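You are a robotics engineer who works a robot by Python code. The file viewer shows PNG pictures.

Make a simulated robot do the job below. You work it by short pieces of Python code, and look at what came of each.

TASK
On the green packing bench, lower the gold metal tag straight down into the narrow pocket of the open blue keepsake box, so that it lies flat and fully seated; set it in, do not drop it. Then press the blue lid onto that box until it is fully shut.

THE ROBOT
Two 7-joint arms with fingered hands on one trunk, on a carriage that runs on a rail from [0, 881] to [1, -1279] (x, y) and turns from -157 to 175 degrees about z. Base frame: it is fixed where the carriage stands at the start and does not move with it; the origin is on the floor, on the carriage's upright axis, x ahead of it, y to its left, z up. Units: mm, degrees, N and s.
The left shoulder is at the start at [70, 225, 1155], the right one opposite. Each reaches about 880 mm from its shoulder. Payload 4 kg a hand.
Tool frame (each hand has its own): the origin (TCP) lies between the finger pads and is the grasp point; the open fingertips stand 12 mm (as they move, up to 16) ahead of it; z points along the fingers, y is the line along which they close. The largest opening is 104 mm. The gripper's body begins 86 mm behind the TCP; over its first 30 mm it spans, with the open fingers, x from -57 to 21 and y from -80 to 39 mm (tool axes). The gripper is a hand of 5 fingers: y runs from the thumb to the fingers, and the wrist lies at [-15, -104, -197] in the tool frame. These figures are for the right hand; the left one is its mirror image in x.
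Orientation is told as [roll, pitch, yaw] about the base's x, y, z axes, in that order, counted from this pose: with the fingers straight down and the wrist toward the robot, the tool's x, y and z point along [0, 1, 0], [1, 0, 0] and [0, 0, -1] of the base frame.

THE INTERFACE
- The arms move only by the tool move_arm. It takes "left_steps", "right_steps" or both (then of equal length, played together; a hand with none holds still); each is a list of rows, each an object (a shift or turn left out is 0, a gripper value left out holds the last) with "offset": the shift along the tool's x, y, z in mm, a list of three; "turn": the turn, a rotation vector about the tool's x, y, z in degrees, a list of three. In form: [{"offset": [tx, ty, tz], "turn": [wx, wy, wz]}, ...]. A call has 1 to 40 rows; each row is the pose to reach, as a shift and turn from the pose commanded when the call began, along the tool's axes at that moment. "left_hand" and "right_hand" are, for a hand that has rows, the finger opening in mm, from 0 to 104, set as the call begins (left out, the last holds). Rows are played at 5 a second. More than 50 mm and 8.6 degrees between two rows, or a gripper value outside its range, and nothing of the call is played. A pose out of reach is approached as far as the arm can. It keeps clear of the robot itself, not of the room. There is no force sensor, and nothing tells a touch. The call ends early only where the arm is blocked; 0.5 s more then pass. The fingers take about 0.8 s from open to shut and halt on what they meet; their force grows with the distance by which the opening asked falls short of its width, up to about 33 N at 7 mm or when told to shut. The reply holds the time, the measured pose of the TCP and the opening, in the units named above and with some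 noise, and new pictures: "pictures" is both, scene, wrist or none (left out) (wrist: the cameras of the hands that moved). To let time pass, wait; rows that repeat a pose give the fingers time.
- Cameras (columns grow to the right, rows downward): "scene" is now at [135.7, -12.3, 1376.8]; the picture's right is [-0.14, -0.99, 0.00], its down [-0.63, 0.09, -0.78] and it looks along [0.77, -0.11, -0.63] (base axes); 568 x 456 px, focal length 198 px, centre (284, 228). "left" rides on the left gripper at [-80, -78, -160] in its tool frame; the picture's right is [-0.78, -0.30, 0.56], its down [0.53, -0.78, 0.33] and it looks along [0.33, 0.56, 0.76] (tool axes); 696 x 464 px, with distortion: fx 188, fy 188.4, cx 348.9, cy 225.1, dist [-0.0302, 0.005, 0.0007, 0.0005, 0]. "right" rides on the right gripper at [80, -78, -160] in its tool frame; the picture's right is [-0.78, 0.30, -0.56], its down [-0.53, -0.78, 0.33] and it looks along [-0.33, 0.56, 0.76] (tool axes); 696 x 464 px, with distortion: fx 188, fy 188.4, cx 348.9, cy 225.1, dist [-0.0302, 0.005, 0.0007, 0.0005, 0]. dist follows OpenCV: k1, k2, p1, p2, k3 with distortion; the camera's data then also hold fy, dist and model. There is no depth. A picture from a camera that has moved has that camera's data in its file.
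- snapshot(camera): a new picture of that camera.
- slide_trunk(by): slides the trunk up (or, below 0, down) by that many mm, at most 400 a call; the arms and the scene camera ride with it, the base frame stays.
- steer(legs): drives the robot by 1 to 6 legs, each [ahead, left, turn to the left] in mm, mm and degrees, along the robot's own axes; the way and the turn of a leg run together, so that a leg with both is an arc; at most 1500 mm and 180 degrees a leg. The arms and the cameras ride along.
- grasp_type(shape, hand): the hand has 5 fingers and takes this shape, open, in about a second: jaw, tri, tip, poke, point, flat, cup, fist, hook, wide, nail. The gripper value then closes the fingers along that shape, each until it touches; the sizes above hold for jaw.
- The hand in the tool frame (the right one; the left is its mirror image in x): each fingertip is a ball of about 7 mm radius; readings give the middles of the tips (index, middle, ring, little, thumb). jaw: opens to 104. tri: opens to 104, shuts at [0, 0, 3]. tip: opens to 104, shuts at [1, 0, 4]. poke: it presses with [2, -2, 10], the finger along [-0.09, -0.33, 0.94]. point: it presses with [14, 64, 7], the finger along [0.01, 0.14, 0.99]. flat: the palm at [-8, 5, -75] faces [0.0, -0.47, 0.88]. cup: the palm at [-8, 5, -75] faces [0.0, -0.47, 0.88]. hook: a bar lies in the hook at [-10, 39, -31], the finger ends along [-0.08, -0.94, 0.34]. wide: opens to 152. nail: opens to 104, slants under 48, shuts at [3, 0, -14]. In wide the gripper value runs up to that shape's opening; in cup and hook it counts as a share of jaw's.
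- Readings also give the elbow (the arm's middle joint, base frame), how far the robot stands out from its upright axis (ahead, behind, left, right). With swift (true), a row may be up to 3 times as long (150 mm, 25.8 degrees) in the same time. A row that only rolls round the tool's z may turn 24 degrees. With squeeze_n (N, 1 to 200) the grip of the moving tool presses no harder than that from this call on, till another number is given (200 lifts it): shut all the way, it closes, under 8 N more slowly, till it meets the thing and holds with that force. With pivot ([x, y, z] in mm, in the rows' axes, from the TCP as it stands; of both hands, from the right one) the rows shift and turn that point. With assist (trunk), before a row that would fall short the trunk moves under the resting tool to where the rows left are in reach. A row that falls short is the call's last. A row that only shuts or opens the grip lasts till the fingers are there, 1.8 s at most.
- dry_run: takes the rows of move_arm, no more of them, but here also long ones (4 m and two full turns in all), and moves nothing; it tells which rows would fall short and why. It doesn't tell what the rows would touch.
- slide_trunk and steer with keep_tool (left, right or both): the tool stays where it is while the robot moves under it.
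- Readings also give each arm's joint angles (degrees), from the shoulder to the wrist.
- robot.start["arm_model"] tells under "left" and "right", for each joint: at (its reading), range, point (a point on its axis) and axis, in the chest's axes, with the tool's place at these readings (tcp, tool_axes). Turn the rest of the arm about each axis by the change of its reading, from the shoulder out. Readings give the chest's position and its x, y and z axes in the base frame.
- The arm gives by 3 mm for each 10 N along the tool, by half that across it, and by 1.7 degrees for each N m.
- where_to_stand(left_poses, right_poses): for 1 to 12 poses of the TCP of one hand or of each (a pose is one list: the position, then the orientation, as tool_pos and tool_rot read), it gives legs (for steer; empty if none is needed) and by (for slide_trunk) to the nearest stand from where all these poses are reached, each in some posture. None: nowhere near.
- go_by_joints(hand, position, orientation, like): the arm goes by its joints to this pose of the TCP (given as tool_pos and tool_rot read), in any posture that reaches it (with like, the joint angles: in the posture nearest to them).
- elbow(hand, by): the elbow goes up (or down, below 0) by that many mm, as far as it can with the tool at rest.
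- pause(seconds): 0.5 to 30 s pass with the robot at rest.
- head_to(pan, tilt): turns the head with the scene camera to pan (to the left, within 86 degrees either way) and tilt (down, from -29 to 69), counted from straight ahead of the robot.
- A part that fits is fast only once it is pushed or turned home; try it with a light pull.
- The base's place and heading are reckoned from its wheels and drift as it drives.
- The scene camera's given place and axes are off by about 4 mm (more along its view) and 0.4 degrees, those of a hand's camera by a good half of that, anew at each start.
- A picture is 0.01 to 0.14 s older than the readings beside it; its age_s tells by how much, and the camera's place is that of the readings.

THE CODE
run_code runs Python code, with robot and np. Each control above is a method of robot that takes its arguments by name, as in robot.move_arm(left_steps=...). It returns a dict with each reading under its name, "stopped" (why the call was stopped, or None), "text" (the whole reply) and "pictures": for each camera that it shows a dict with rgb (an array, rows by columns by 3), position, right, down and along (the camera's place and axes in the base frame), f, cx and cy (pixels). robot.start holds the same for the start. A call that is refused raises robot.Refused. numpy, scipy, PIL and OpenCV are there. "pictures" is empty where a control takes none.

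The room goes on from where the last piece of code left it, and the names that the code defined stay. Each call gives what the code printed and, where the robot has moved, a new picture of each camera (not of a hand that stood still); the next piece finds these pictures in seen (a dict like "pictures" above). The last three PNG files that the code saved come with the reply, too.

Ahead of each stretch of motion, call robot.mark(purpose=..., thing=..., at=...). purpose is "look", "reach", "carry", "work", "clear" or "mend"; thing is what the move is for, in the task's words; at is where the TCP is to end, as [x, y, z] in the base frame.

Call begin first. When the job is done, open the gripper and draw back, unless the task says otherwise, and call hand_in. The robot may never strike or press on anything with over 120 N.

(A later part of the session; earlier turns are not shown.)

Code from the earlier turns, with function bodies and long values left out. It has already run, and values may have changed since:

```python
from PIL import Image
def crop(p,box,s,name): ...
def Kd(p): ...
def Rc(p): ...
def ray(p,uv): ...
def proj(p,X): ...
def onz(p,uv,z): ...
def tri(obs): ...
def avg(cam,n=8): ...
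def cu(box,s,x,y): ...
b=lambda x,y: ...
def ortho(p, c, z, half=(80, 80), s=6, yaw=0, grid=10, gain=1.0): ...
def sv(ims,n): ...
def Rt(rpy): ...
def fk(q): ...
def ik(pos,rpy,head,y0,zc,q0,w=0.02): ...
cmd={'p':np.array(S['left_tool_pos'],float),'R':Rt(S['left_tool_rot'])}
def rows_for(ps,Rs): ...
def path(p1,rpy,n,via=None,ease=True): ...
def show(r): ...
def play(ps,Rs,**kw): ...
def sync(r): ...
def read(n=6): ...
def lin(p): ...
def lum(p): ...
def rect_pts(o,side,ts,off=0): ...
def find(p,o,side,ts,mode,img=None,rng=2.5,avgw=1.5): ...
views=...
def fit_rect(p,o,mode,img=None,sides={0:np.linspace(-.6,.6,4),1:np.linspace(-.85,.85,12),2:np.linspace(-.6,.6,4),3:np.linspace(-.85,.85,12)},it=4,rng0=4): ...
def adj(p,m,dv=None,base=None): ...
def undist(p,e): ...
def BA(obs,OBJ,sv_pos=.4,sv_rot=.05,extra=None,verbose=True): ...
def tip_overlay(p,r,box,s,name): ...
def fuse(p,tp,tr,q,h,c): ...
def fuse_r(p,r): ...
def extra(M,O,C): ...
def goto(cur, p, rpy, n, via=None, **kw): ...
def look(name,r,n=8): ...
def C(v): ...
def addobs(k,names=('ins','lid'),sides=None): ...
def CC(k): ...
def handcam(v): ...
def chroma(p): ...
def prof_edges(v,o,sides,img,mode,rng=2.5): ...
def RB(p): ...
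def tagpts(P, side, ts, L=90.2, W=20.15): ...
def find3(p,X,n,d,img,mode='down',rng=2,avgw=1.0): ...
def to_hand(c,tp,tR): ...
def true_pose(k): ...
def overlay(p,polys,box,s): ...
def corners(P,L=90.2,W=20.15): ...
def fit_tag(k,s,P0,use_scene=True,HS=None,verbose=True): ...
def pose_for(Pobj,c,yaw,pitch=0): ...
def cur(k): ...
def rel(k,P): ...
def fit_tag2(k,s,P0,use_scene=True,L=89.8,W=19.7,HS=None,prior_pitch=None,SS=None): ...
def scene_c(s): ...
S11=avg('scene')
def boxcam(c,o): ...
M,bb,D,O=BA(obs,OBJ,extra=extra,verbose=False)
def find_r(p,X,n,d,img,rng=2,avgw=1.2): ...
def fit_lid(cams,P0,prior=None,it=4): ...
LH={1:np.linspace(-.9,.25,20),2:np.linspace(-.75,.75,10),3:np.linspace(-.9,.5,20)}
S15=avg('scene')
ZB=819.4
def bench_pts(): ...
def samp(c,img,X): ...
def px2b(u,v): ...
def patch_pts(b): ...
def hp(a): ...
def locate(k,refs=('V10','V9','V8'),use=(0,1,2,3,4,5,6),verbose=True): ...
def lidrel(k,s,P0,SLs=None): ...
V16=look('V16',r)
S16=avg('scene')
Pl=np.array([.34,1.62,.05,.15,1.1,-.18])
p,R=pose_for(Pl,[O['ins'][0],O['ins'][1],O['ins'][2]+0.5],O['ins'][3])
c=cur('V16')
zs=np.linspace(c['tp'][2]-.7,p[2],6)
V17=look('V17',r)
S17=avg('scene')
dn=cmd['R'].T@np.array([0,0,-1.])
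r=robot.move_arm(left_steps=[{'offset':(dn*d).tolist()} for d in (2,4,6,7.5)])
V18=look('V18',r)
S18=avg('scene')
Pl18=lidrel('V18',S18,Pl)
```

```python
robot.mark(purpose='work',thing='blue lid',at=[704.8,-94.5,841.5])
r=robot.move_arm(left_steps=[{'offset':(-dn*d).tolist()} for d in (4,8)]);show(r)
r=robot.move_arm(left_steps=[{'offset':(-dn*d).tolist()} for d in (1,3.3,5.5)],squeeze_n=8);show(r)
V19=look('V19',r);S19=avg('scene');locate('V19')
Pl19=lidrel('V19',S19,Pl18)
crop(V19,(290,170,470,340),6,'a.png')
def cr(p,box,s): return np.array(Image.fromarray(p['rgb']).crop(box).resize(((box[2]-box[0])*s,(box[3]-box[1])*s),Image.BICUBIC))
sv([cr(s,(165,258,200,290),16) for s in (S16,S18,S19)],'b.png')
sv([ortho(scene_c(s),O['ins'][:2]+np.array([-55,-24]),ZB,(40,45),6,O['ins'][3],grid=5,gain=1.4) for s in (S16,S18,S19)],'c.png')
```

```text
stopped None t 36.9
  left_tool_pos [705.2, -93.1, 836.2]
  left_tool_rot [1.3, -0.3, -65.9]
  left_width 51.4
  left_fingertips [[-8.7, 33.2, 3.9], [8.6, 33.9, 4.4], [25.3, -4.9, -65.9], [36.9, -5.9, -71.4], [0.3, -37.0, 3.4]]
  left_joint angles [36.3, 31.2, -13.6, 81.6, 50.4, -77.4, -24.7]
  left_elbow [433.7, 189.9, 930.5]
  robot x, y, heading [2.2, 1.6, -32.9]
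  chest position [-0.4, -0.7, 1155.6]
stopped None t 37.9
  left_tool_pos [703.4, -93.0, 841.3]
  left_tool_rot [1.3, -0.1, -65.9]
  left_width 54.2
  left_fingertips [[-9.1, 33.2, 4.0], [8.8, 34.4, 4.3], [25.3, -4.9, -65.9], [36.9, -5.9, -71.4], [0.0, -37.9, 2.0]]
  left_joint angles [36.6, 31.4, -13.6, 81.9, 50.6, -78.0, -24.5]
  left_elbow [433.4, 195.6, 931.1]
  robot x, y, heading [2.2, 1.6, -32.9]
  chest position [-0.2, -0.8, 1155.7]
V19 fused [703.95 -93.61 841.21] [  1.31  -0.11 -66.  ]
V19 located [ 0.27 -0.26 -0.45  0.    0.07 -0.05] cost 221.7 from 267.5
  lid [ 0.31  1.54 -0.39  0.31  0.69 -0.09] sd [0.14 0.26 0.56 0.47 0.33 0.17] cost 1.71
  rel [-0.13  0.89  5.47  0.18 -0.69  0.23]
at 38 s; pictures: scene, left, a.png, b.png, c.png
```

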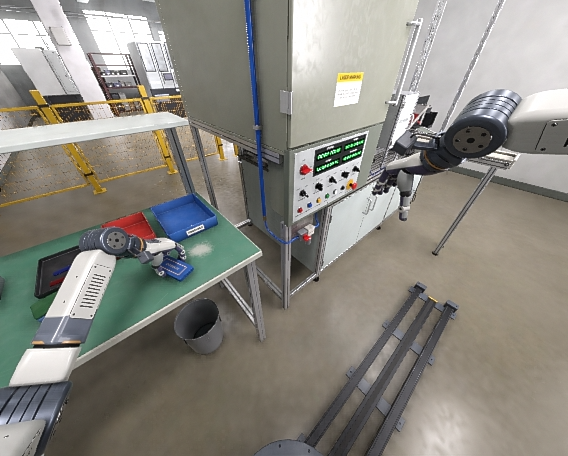

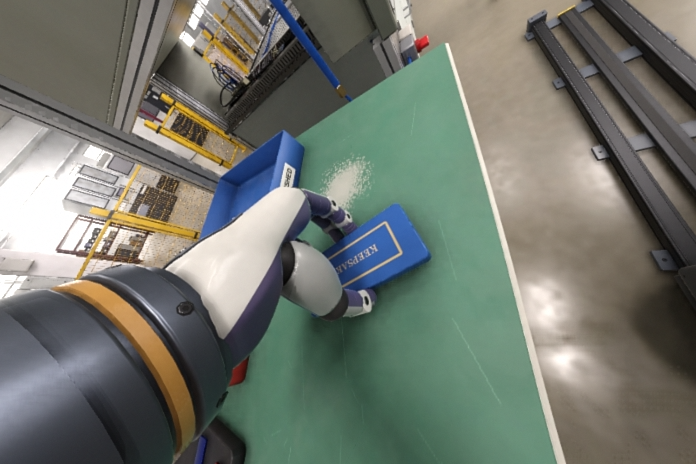

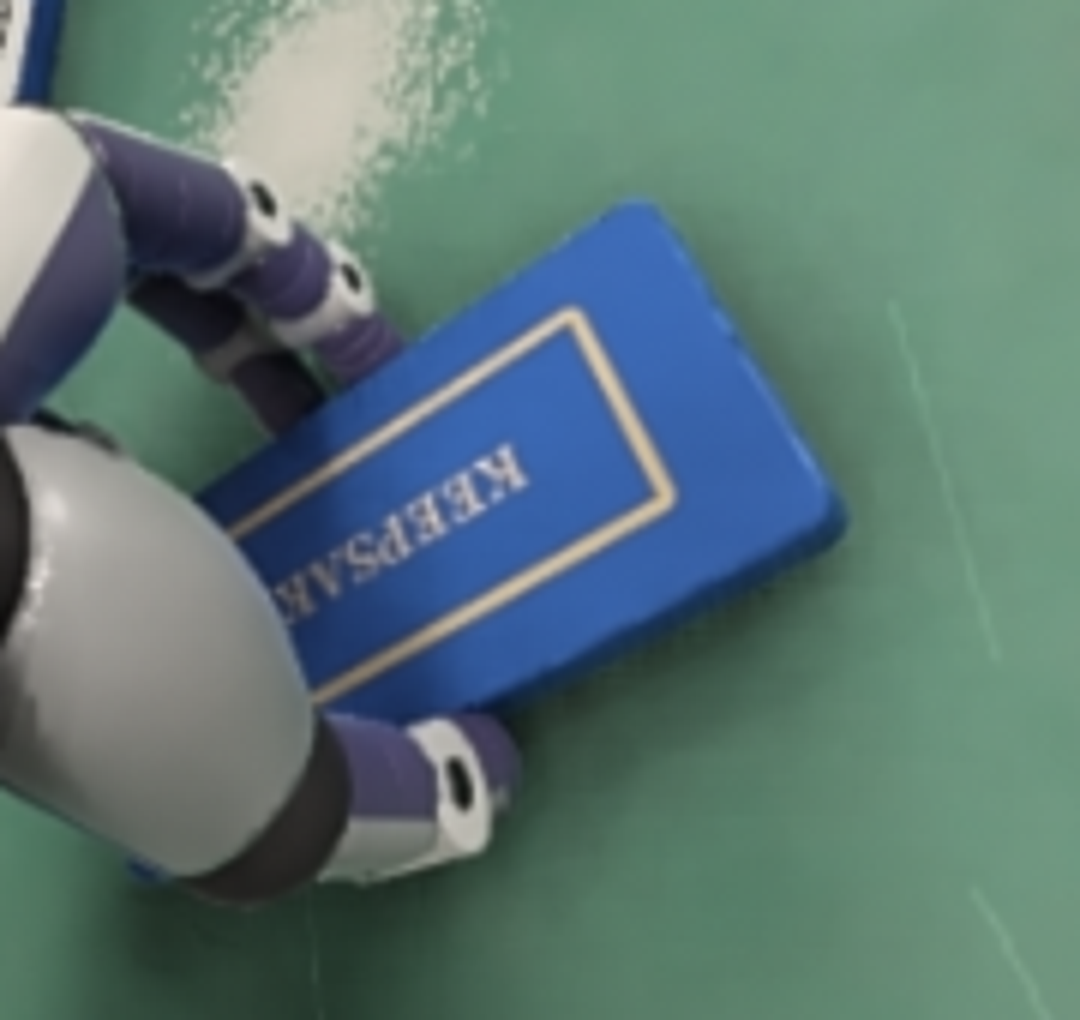

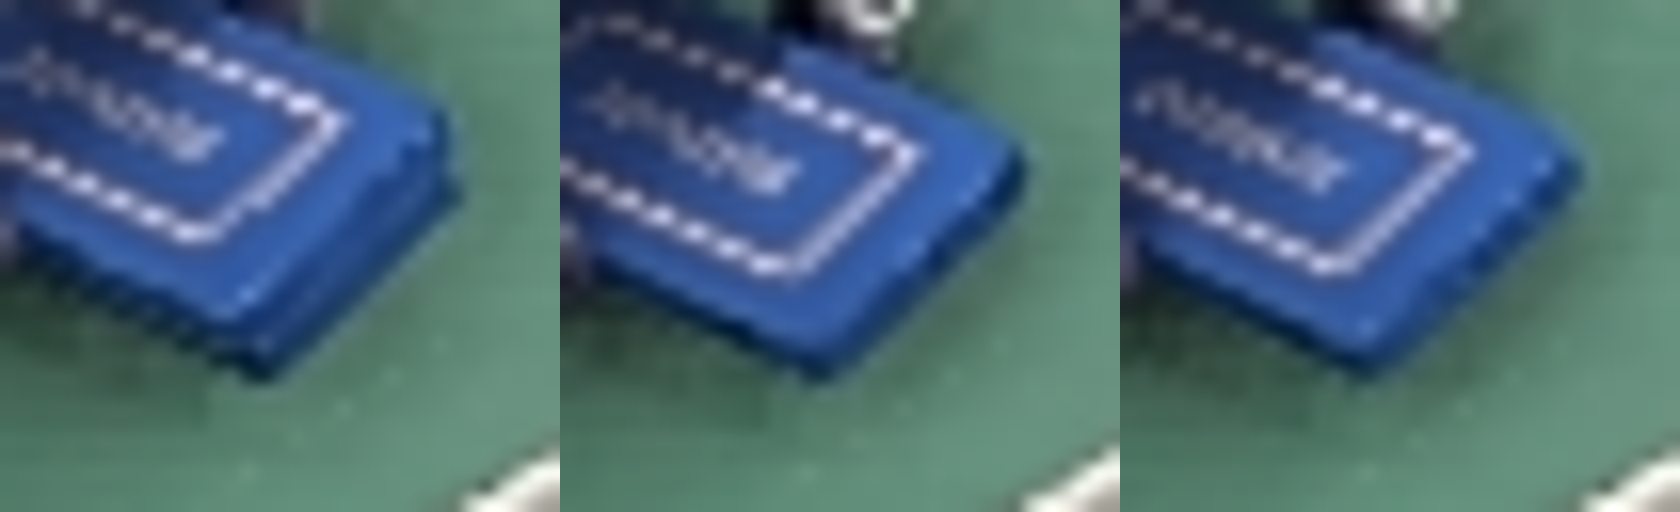

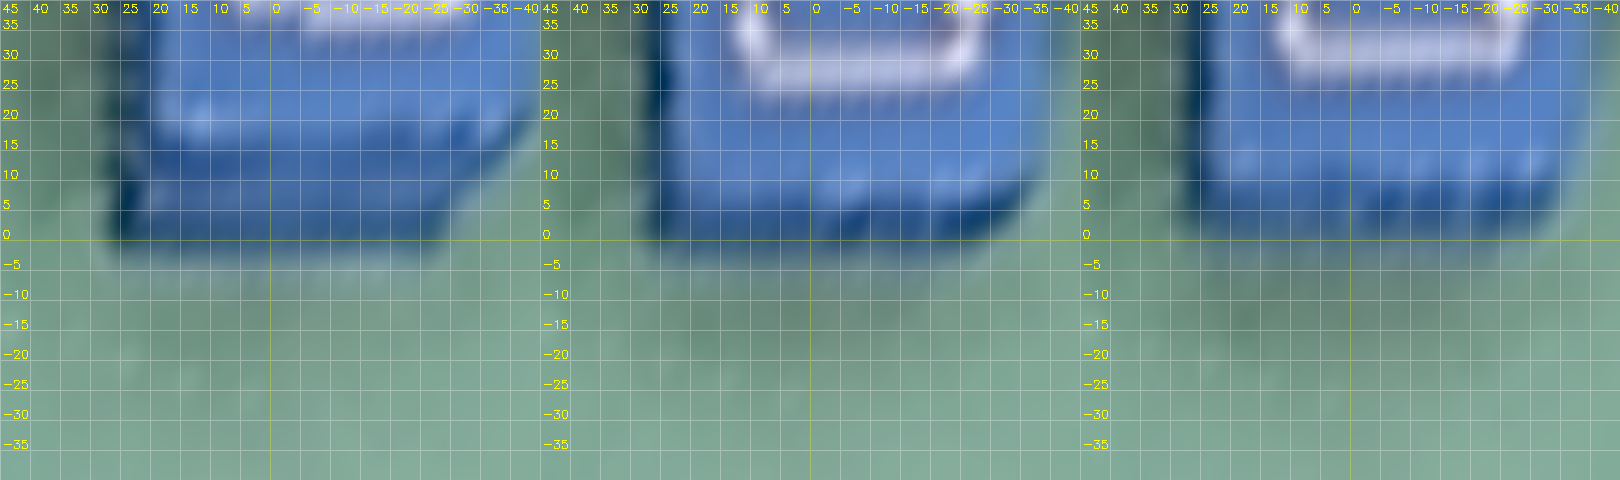

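```python
import matplotlib; matplotlib.use('Agg'); import matplotlib.pyplot as plt
fig,ax=plt.subplots(2,2,figsize=(16,10))
for nm,s in [('open S11',S11),('S15',S15),('rim S16',S16),('S17',S17),('pressed S18',S18),('pulled S19',S19)]:
    c=scene_c(s) if nm=='open S11' else c
    im=ortho(c,O['ins'][:2],ZB,(90,50),5,O['ins'][3],grid=0).astype(float)
    xs=90-(np.arange(im.shape[0])+.5)/5;ys=50-(np.arange(im.shape[1])+.5)/5
    pr=im[:,(ys<20)&(ys>-20)].mean(1);m=(xs<-20)&(xs>-85)
    ax[0,0].plot(xs[m],pr[m]@[.299,.587,.114],label=nm);ax[0,1].plot(xs[m],pr[m,2]-pr[m,1],label=nm)
    pr=im[(xs<-25)&(xs>-50)].mean(0);m=(ys>0)
    ax[1,0].plot(ys[m],pr[m]@[.299,.587,.114],label=nm);ax[1,1].plot(ys[m],pr[m,2]-pr[m,1],label=nm)
for a_ in ax.ravel():a_.grid();a_.legend()
plt.tight_layout();plt.savefig('a.png',dpi=90)
```

```text
Traceback (most recent call last):
  File "code41", line 2, in <module>
    import matplotlib; matplotlib.use('Agg'); import matplotlib.pyplot as plt
    ^^^^^^^^^^^^^^^^^
ModuleNotFoundError: No module named 'matplotlib'
at 38 s; pictures: none, as the robot has not moved
```

```python
c=scene_c(S11);xx=np.arange(-72,-40,1.5);print('x      ',xx)
out={}
for nm,s in [('open',S11),('S15',S15),('rim',S16),('S17',S17),('pressed',S18),('pulled',S19)]:
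    im=ortho(c,O['ins'][:2],ZB,(90,50),5,O['ins'][3],grid=0).astype(float)
    xs=90-(np.arange(im.shape[0])+.5)/5;ys=50-(np.arange(im.shape[1])+.5)/5
    out[nm]=im[:,(ys<20)&(ys>-20)].mean(1)
for ch,f in [('G',lambda p:p[:,1]),('B-G',lambda p:p[:,2]-p[:,1]),('(B-G)/(B+G)',lambda p:100*(p[:,2]-p[:,1])/(p[:,2]+p[:,1]))]:
    print(ch)
    for nm,pr in out.items(): print('%-8s'%nm,np.interp(-xx,-xs,f(pr)).round().astype(int))
d=S19['rgb'].astype(float)-S18['rgb']*(S19['rgb'][280:300,150:200].mean()/S18['rgb'][280:300,150:200].mean())
sv([cr({'rgb':np.clip(128+3*d,0,255).astype(np.uint8)},(160,252,205,292),16),cr(S19,(160,252,205,292),16)],'a.png')
sv([ortho(CC(k),O['ins'][:2]+np.array([-40,-5]),ZB,(45,45),6,O['ins'][3],grid=5,gain=1.8) for k in ['V16','V18','V19']],'b.png')
```

```text
x       [-72.  -70.5 -69.  -67.5 -66.  -64.5 -63.  -61.5 -60.  -58.5 -57.  -55.5 -54.  -52.5 -51.  -49.5 -48.  -46.5 -45.  -43.5 -42.  -40.5]
G
open     [130 130 130 132 132 123 105  84  70  64  64  70  80  91 100 104 104 101 100  99 100 100]
S15      [130 130 130 132 132 123 105  84  70  64  64  70  80  91 100 104 104 101 100  99 100 100]
rim      [130 130 130 132 132 123 105  84  70  64  64  70  80  91 100 104 104 101 100  99 100 100]
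S17      [130 130 130 132 132 123 105  84  70  64  64  70  80  91 100 104 104 101 100  99 100 100]
pressed  [130 130 130 132 132 123 105  84  70  64  64  70  80  91 100 104 104 101 100  99 100 100]
pulled   [130 130 130 132 132 123 105  84  70  64  64  70  80  91 100 104 104 101 100  99 100 100]
B-G
open     [-17 -15 -13  -8  -1   7  16  26  36  44  51  56  60  63  65  67  67  68  68  67  65  62]
S15      [-17 -15 -13  -8  -1   7  16  26  36  44  51  56  60  63  65  67  67  68  68  67  65  62]
rim      [-17 -15 -13  -8  -1   7  16  26  36  44  51  56  60  63  65  67  67  68  68  67  65  62]
S17      [-17 -15 -13  -8  -1   7  16  26  36  44  51  56  60  63  65  67  67  68  68  67  65  62]
pressed  [-17 -15 -13  -8  -1   7  16  26  36  44  51  56  60  63  65  67  67  68  68  67  65  62]
pulled   [-17 -15 -13  -8  -1   7  16  26  36  44  51  56  60  63  65  67  67  68  68  67  65  62]
(B-G)/(B+G)
open     [-7 -6 -5 -3 -1  3  7 13 20 26 28 29 27 26 25 24 25 25 25 25 24 23]
S15      [-7 -6 -5 -3 -1  3  7 13 20 26 28 29 27 26 25 24 25 25 25 25 24 23]
rim      [-7 -6 -5 -3 -1  3  7 13 20 26 28 29 27 26 25 24 25 25 25 25 24 23]
S17      [-7 -6 -5 -3 -1  3  7 13 20 26 28 29 27 26 25 24 25 25 25 25 24 23]
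pressed  [-7 -6 -5 -3 -1  3  7 13 20 26 28 29 27 26 25 24 25 25 25 25 24 23]
pulled   [-7 -6 -5 -3 -1  3  7 13 20 26 28 29 27 26 25 24 25 25 25 25 24 23]
at 38 s; pictures: a.png, b.png
```

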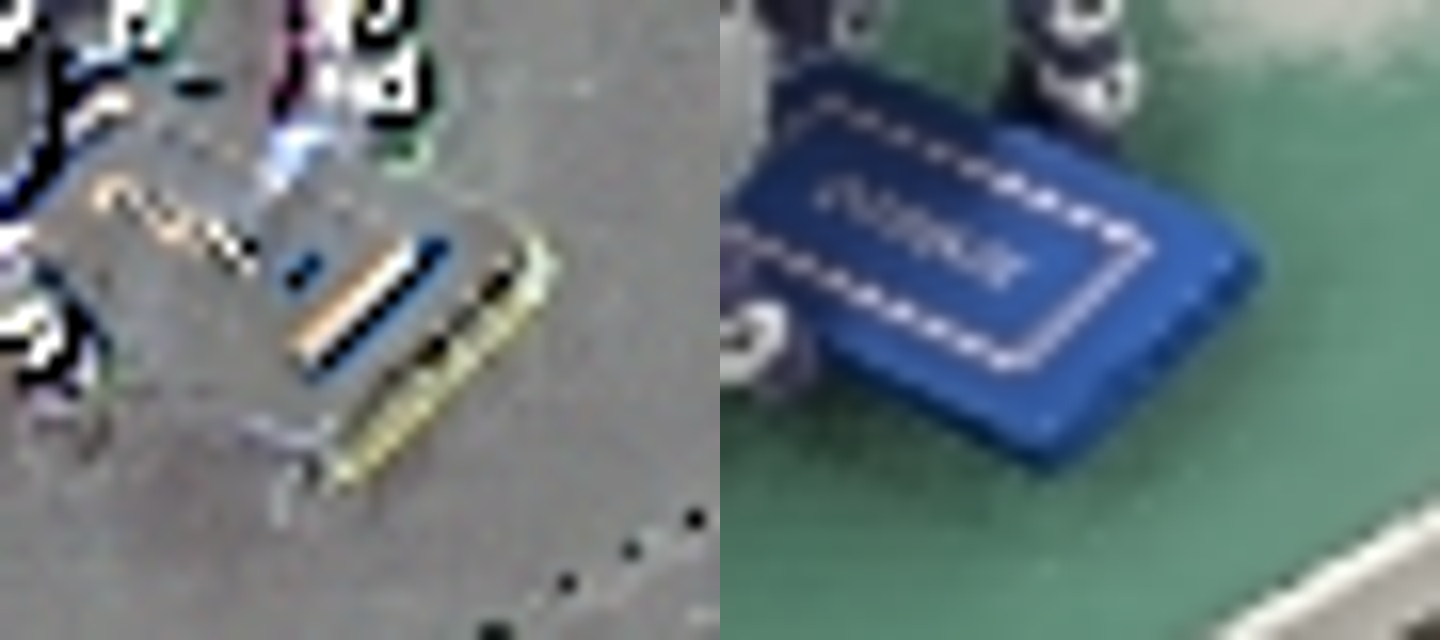

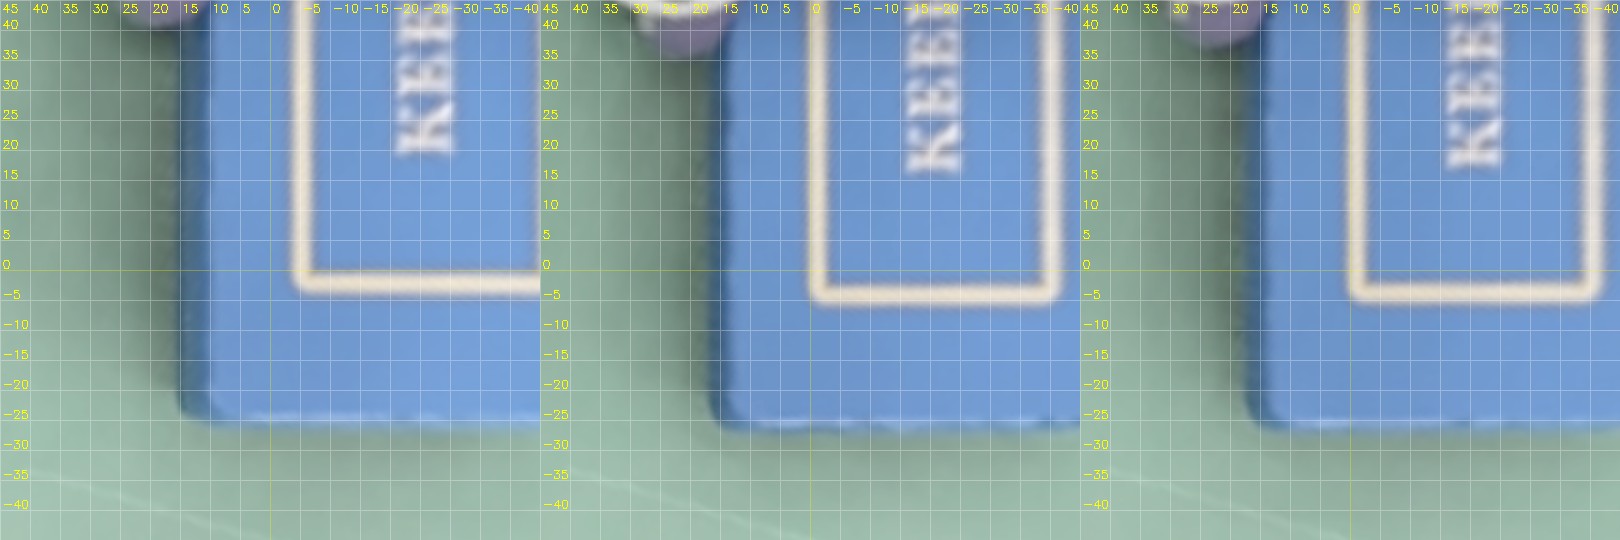

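```python
print('x      ',xx)
for nm,s in [('open',S11),('S15',S15),('rim',S16),('S17',S17),('pressed',S18),('pulled',S19)]:
    cc=scene_c(s);im=ortho(cc,O['ins'][:2],ZB,(90,50),5,O['ins'][3],grid=0).astype(float)
    out[nm]=im[:,(ys<20)&(ys>-20)].mean(1);print(nm,s['position'],s['along'])
for ch,f in [('G',lambda p:p[:,1]),('B-G',lambda p:p[:,2]-p[:,1])]:
    print(ch)
    for nm,pr in out.items():
        y=f(pr);m=(xs<-52)&(xs>-72);z=xs[m][np.argmin(np.abs(y[m]-(100 if ch=='G' else 10))+100*(xs[m]>-55.5))]
        print('%-8s'%nm,np.interp(-xx,-xs,y).round().astype(int),'edge',round(z,1))
```

```text
x       [-72.  -70.5 -69.  -67.5 -66.  -64.5 -63.  -61.5 -60.  -58.5 -57.  -55.5 -54.  -52.5 -51.  -49.5 -48.  -46.5 -45.  -43.5 -42.  -40.5]
open [ 107.4  -83.8 1377. ] [ 0.5854 -0.5085 -0.6315]
S15 [ 107.4  -83.9 1377. ] [ 0.5854 -0.5084 -0.6315]
rim [ 107.5  -83.8 1377. ] [ 0.5854 -0.5085 -0.6315]
S17 [ 107.1  -83.9 1377.1] [ 0.5856 -0.5085 -0.6313]
pressed [ 105.2  -83.3 1377.3] [ 0.5865 -0.5087 -0.6303]
pulled [ 107.5  -83.9 1377. ] [ 0.5853 -0.5085 -0.6316]
G
open     [130 130 130 132 132 123 105  84  70  64  64  70  80  91 100 104 104 101 100  99 100 100] edge -62.7
S15      [121 120 121 122 121 113  97  78  65  60  63  71  81  85  76  58  43  39  47  60  71  75] edge -63.3
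rim      [120 119 119 121 120 113  97  79  67  61  62  66  72  75  73  69  66  65  69  77  89  99] edge -63.3
S17      [109 108 108 108 107 101  89  75  64  58  56  59  68  80  92  99 101  99  97  95  93  90] edge -64.3
pressed  [109 108 108 108 106  99  86  72  63  58  57  62  72  85  95  99  99  97  96  94  92  89] edge -64.7
pulled   [107 106 104 102 100  99  96  90  82  73  68  66  66  68  76  86  95  99  99  97  95  93] edge -65.7
B-G
open     [-17 -15 -13  -8  -1   7  16  26  36  44  51  56  60  63  65  67  67  68  68  67  65  62] edge -63.9
S15      [-16 -14 -11  -7  -1   7  16  25  34  41  47  51  52  52  51  50  49  48  48  49  51  54] edge -63.9
rim      [-16 -14 -11  -7   0   7  16  25  34  41  47  51  54  56  57  58  59  60  62  64  66  68] edge -64.1
S17      [-15 -13 -11  -7  -1   6  14  23  32  41  48  54  60  64  67  70  72  73  74  74  72  70] edge -63.7
pressed  [-14 -12 -10  -5   1   8  17  26  35  43  50  56  61  65  68  70  72  73  73  73  72  70] edge -64.1
pulled   [-15 -14 -12 -10  -6  -1   6  15  24  33  41  49  55  60  64  67  69  71  73  74  74  73] edge -62.3
at 38 s; pictures: none, as the robot has not moved
```

```python
robot.mark(purpose='work',thing='blue lid',at=[704.8,-94.3,836])
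r=robot.move_arm(left_steps=[{'offset':(dn*d).tolist()} for d in (2.5,5,7.5,10)],squeeze_n=15);show(r)
V20=look('V20',r);S20=avg('scene');locate('V20')
Pl20=lidrel('V20',S20,Pl18)
```

```text
stopped None t 39.0
  left_tool_pos [706.0, -93.6, 835.9]
  left_tool_rot [1.4, -0.6, -66.0]
  left_width 53.1
  left_fingertips [[-8.7, 32.3, 4.1], [9.3, 33.0, 3.2], [25.3, -4.9, -65.9], [36.9, -5.9, -71.4], [0.0, -37.9, 2.0]]
  left_joint angles [36.1, 31.3, -13.5, 81.4, 50.6, -76.9, -25.1]
  left_elbow [432.9, 192.8, 930.9]
  robot x, y, heading [2.2, 1.6, -32.9]
  chest position [-0.6, 0.3, 1155.5]
V20 fused [705.85 -93.55 835.56] [  1.38  -0.51 -65.98]
V20 located [-0.81 -0.27  0.18 -0.01  0.04 -0.04] cost 193.9 from 434.5
  lid [ 0.45  2.18  1.11 -0.01  1.69 -0.22] sd [0.15 0.26 0.56 0.47 0.32 0.16] cost 1.87
  rel [ 0.65  1.25  1.89 -0.52  0.26  0.1 ]
at 39 s; pictures: scene, left
```

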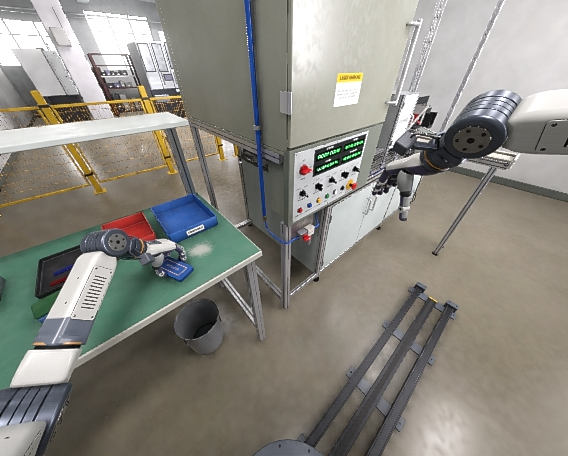

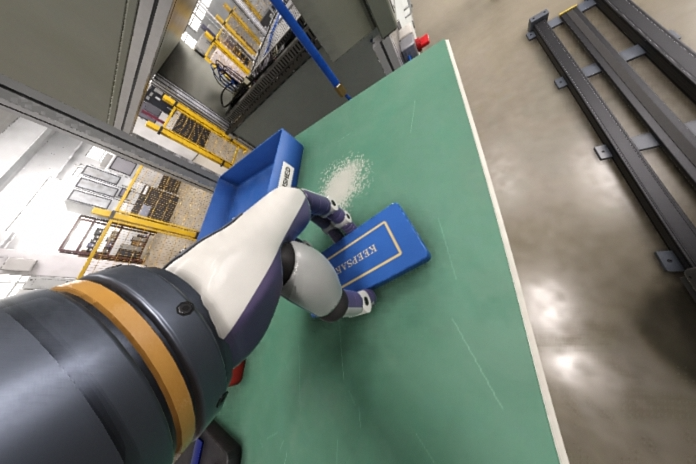

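```python
c=cur('V20');cmd['p']=c['tp']-[0,0,4.5];cmd['R']=c['tR'].copy()
end=np.array([660,0,925.]);robot.mark(purpose='clear',thing='blue lid',at=end.tolist())
ps,Rs=path(end,cmd['R'],8,via=[c['tp']+[0,0,50],c['tp']+[-5,10,80]])
ps=[c['tp']-[0,0,.5],c['tp']+[0,0,.5],c['tp']+[0,0,2]]+[p_+[0,0,4.5*(1-i/7)] for i,p_ in enumerate(ps)];Rs=[cmd['R']]*3+Rs
r=play(ps,Rs,left_hand=90,squeeze_n=200)
V21=look('V21',r);S21=avg('scene');D['V21']=np.zeros(6)
cb=boxcam(CC('V21'),O['ins']);uv=proj(cb,[0,0,0])[0].astype(int);print(uv,cb['position'])
crop(V21,(uv[0]-65,uv[1]-55,uv[0]+65,uv[1]+55),8,'a.png');crop(S21,(140,235,215,295),12,'b.png')
```

```text
stopped None t 41.7
  left_tool_pos [659.8, -1.6, 926.3]
  left_tool_rot [1.3, -0.2, -66.0]
  left_width 89.9
  left_fingertips [[-8.8, 51.9, 4.1], [9.1, 51.8, 3.1], [24.9, -6.5, -54.4], [35.3, -9.4, -62.0], [0.3, -53.2, 3.4]]
  left_joint angles [29.1, 42.8, -1.1, 101.0, 60.9, -90.7, -19.2]
  left_elbow [422.5, 268.9, 945.5]
  robot x, y, heading [2.2, 1.6, -32.9]
  chest position [-0.0, -0.5, 1155.5]
V21 fused [660.81  -1.78 926.66] [  1.31  -0.24 -65.98]
[363 216] [-85.84528687 177.80867936 244.52252479]
at 42 s; pictures: scene, left, a.png, b.png
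```

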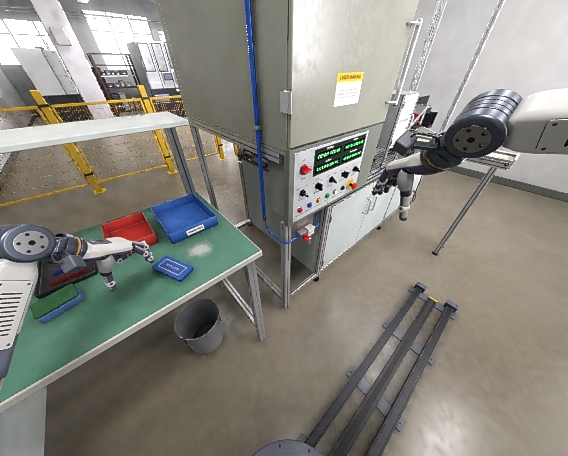

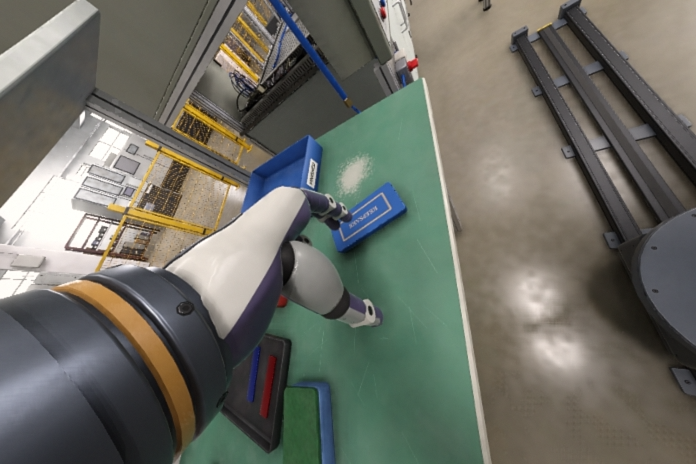

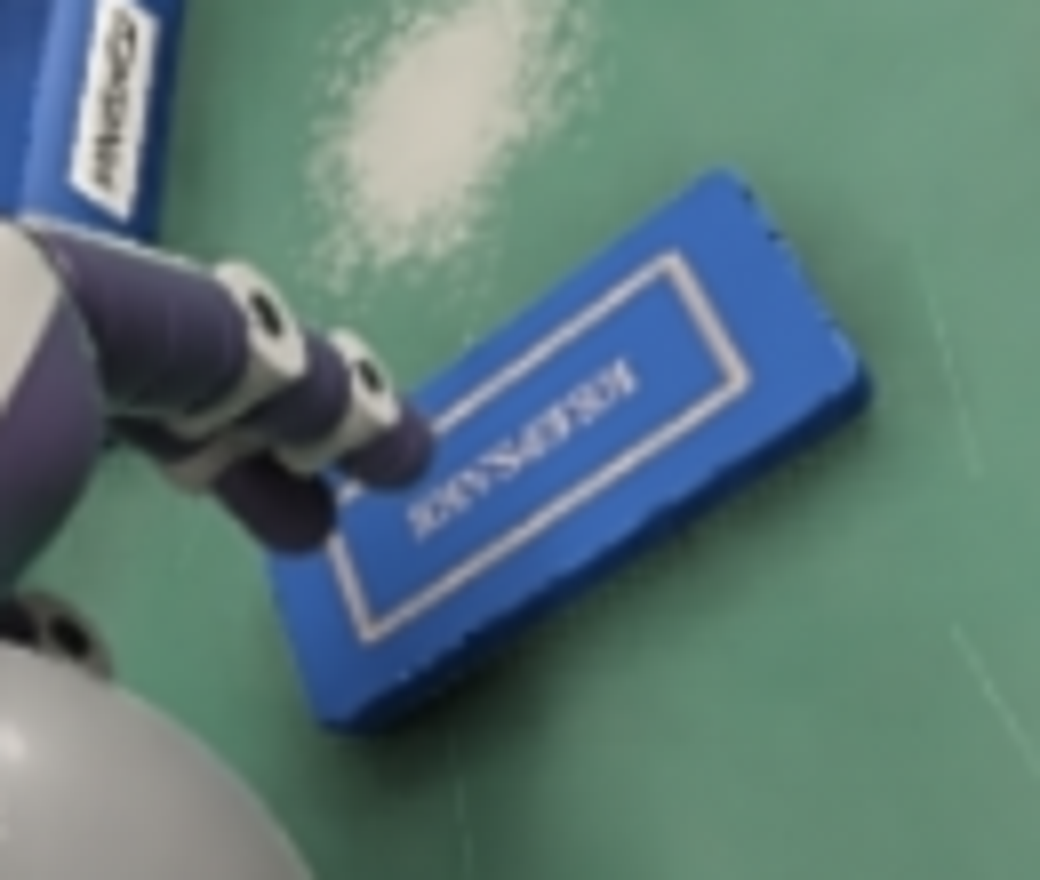

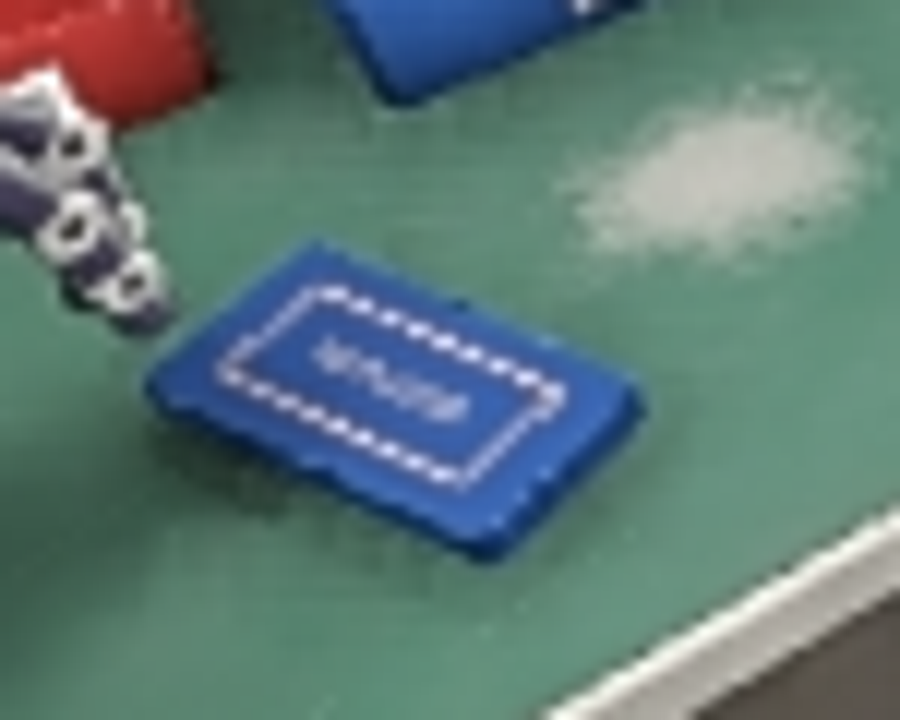

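```python
locate('V21',use=(0,1,2,4,5,6,7))
cams=[(boxcam(CC('V21'),O['ins']),lum(V21),{0:np.linspace(.0,.7,4),1:np.linspace(-.9,.9,20),2:np.linspace(-.7,.7,8),3:np.linspace(-.9,.3,14)},.08),
      (boxcam(scene_c(S21),O['ins']),lum(S21),{s:np.linspace(-.8,.8,14 if s%2 else 5) for s in range(4)},.15)]
Pf=fit_lid(cams,[.5,1,1.6,0,0,0])
Pf2=fit_lid([cams[0],(boxcam(CC('V20'),O['ins']),lum(V20),LH,.06),cams[1]],Pf)
print('lid top above bench',O['ins'][2]+Pf[2]-ZB,'box top above bench',O['ins'][2]-ZB,'lid alone',O['lid'][2]-ZB)
```

```text
V21 located [-0.56  0.82  0.19  0.01 -0.02  0.  ] cost 196.7 from 316.7
  lid [ 0.53  1.66  2.81 -0.34 -0.27  0.39] sd [0.14 0.28 0.38 0.39 0.31 0.27] cost 2.89
  lid [ 0.52  1.7   2.83  0.01 -0.2   0.33] sd [0.08 0.13 0.23 0.23 0.19 0.12] cost 4.05
lid top above bench 18.44896528081381 box top above bench 15.643087196892793 lid alone 12.381596716114359
at 42 s; pictures: none, as the robot has not moved
```

```python
SLc={0:np.linspace(-.7,0,3),1:np.linspace(-.9,-.1,8),2:np.linspace(-.7,.7,6),3:np.linspace(-.9,.9,14)}
pri=lambda z:(np.array([0,0,z,0,0,0.]),np.array([9,9,.01,.01,.01,9]))
for nm,s in [('S17',S17),('S18',S18),('S20',S20),('S21',S21)]:
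    print(nm,s['position'],end=' ');fit_lid([(boxcam(scene_c(s),O['ins']),lum(s),SLc,.15)],[.5,1,2,0,0,0],pri(2))
for k in ['V17','V18','V20']:
    print(k,end=' ');fit_lid([(boxcam(CC(k),O['ins']),lum(views[k][0]),LH,.06)],[.5,1,2,0,0,0],pri(2))
print('V21',end=' ');fit_lid([cams[0]],[.5,1,2,0,0,0],pri(2))
# side of the lid and the strip of box under it
sv([ortho(CC('V21'),O['ins'][:2],O['ins'][2]+2.3,(75,50),6,O['ins'][3],grid=5,gain=1.8),ortho(scene_c(S21),O['ins'][:2],O['ins'][2]+2.3,(90,50),5,O['ins'][3],grid=5,gain=1.6)],'a.png')
```

```text
S17 [ 107.1  -83.9 1377.1]   lid [-0.17 -0.08  2.   -0.   -0.    0.33] sd [0.42 0.31 0.01 0.01 0.01 0.66] cost 0.72
S18 [ 105.2  -83.3 1377.3]   lid [-0.47  0.01  2.   -0.   -0.    0.41] sd [0.39 0.32 0.01 0.01 0.01 0.67] cost 0.65
S20 [ 106.3  -83.6 1377.3]   lid [0.52 1.49 2.   0.   0.   0.29] sd [0.42 0.31 0.01 0.01 0.01 0.67] cost 1.15
S21 [ 107.5  -84.  1376.4]   lid [ 1.02  1.35  2.   -0.   -0.    0.41] sd [0.39 0.32 0.01 0.01 0.01 0.66] cost 0.63
V17   lid [ 0.06 -0.31  2.   -0.    0.    0.06] sd [0.04 0.04 0.01 0.01 0.01 0.1 ] cost 4.29
V18   lid [ 0.02 -0.35  2.   -0.    0.    0.03] sd [0.04 0.04 0.01 0.01 0.01 0.1 ] cost 3.42
V20   lid [ 0.67  1.3   2.   -0.    0.    0.2 ] sd [0.04 0.04 0.01 0.01 0.01 0.1 ] cost 2.88
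V21   lid [ 0.75  1.09  2.   -0.   -0.    0.24] sd [0.1  0.09 0.01 0.01 0.01 0.2 ] cost 6.67
at 42 s; pictures: a.png
```

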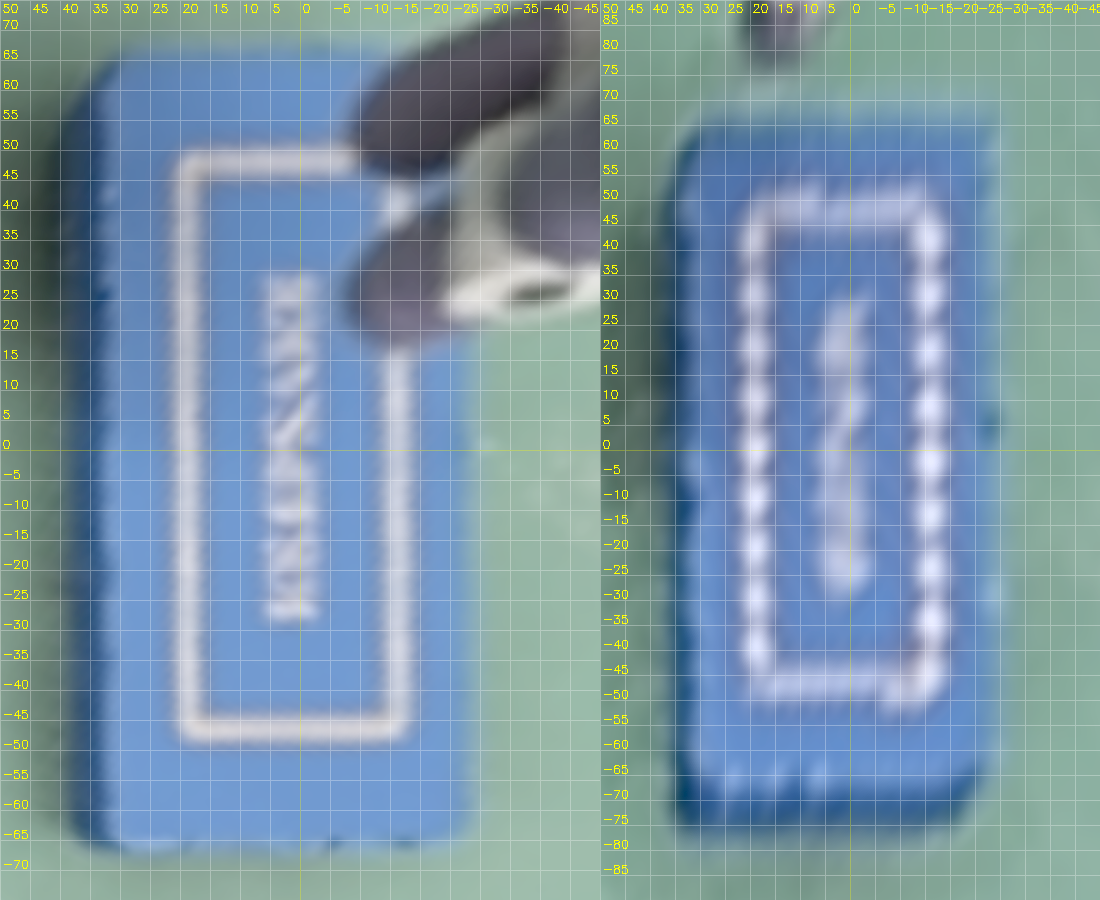

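Request:
hand_in()

```text
Handed in.
```

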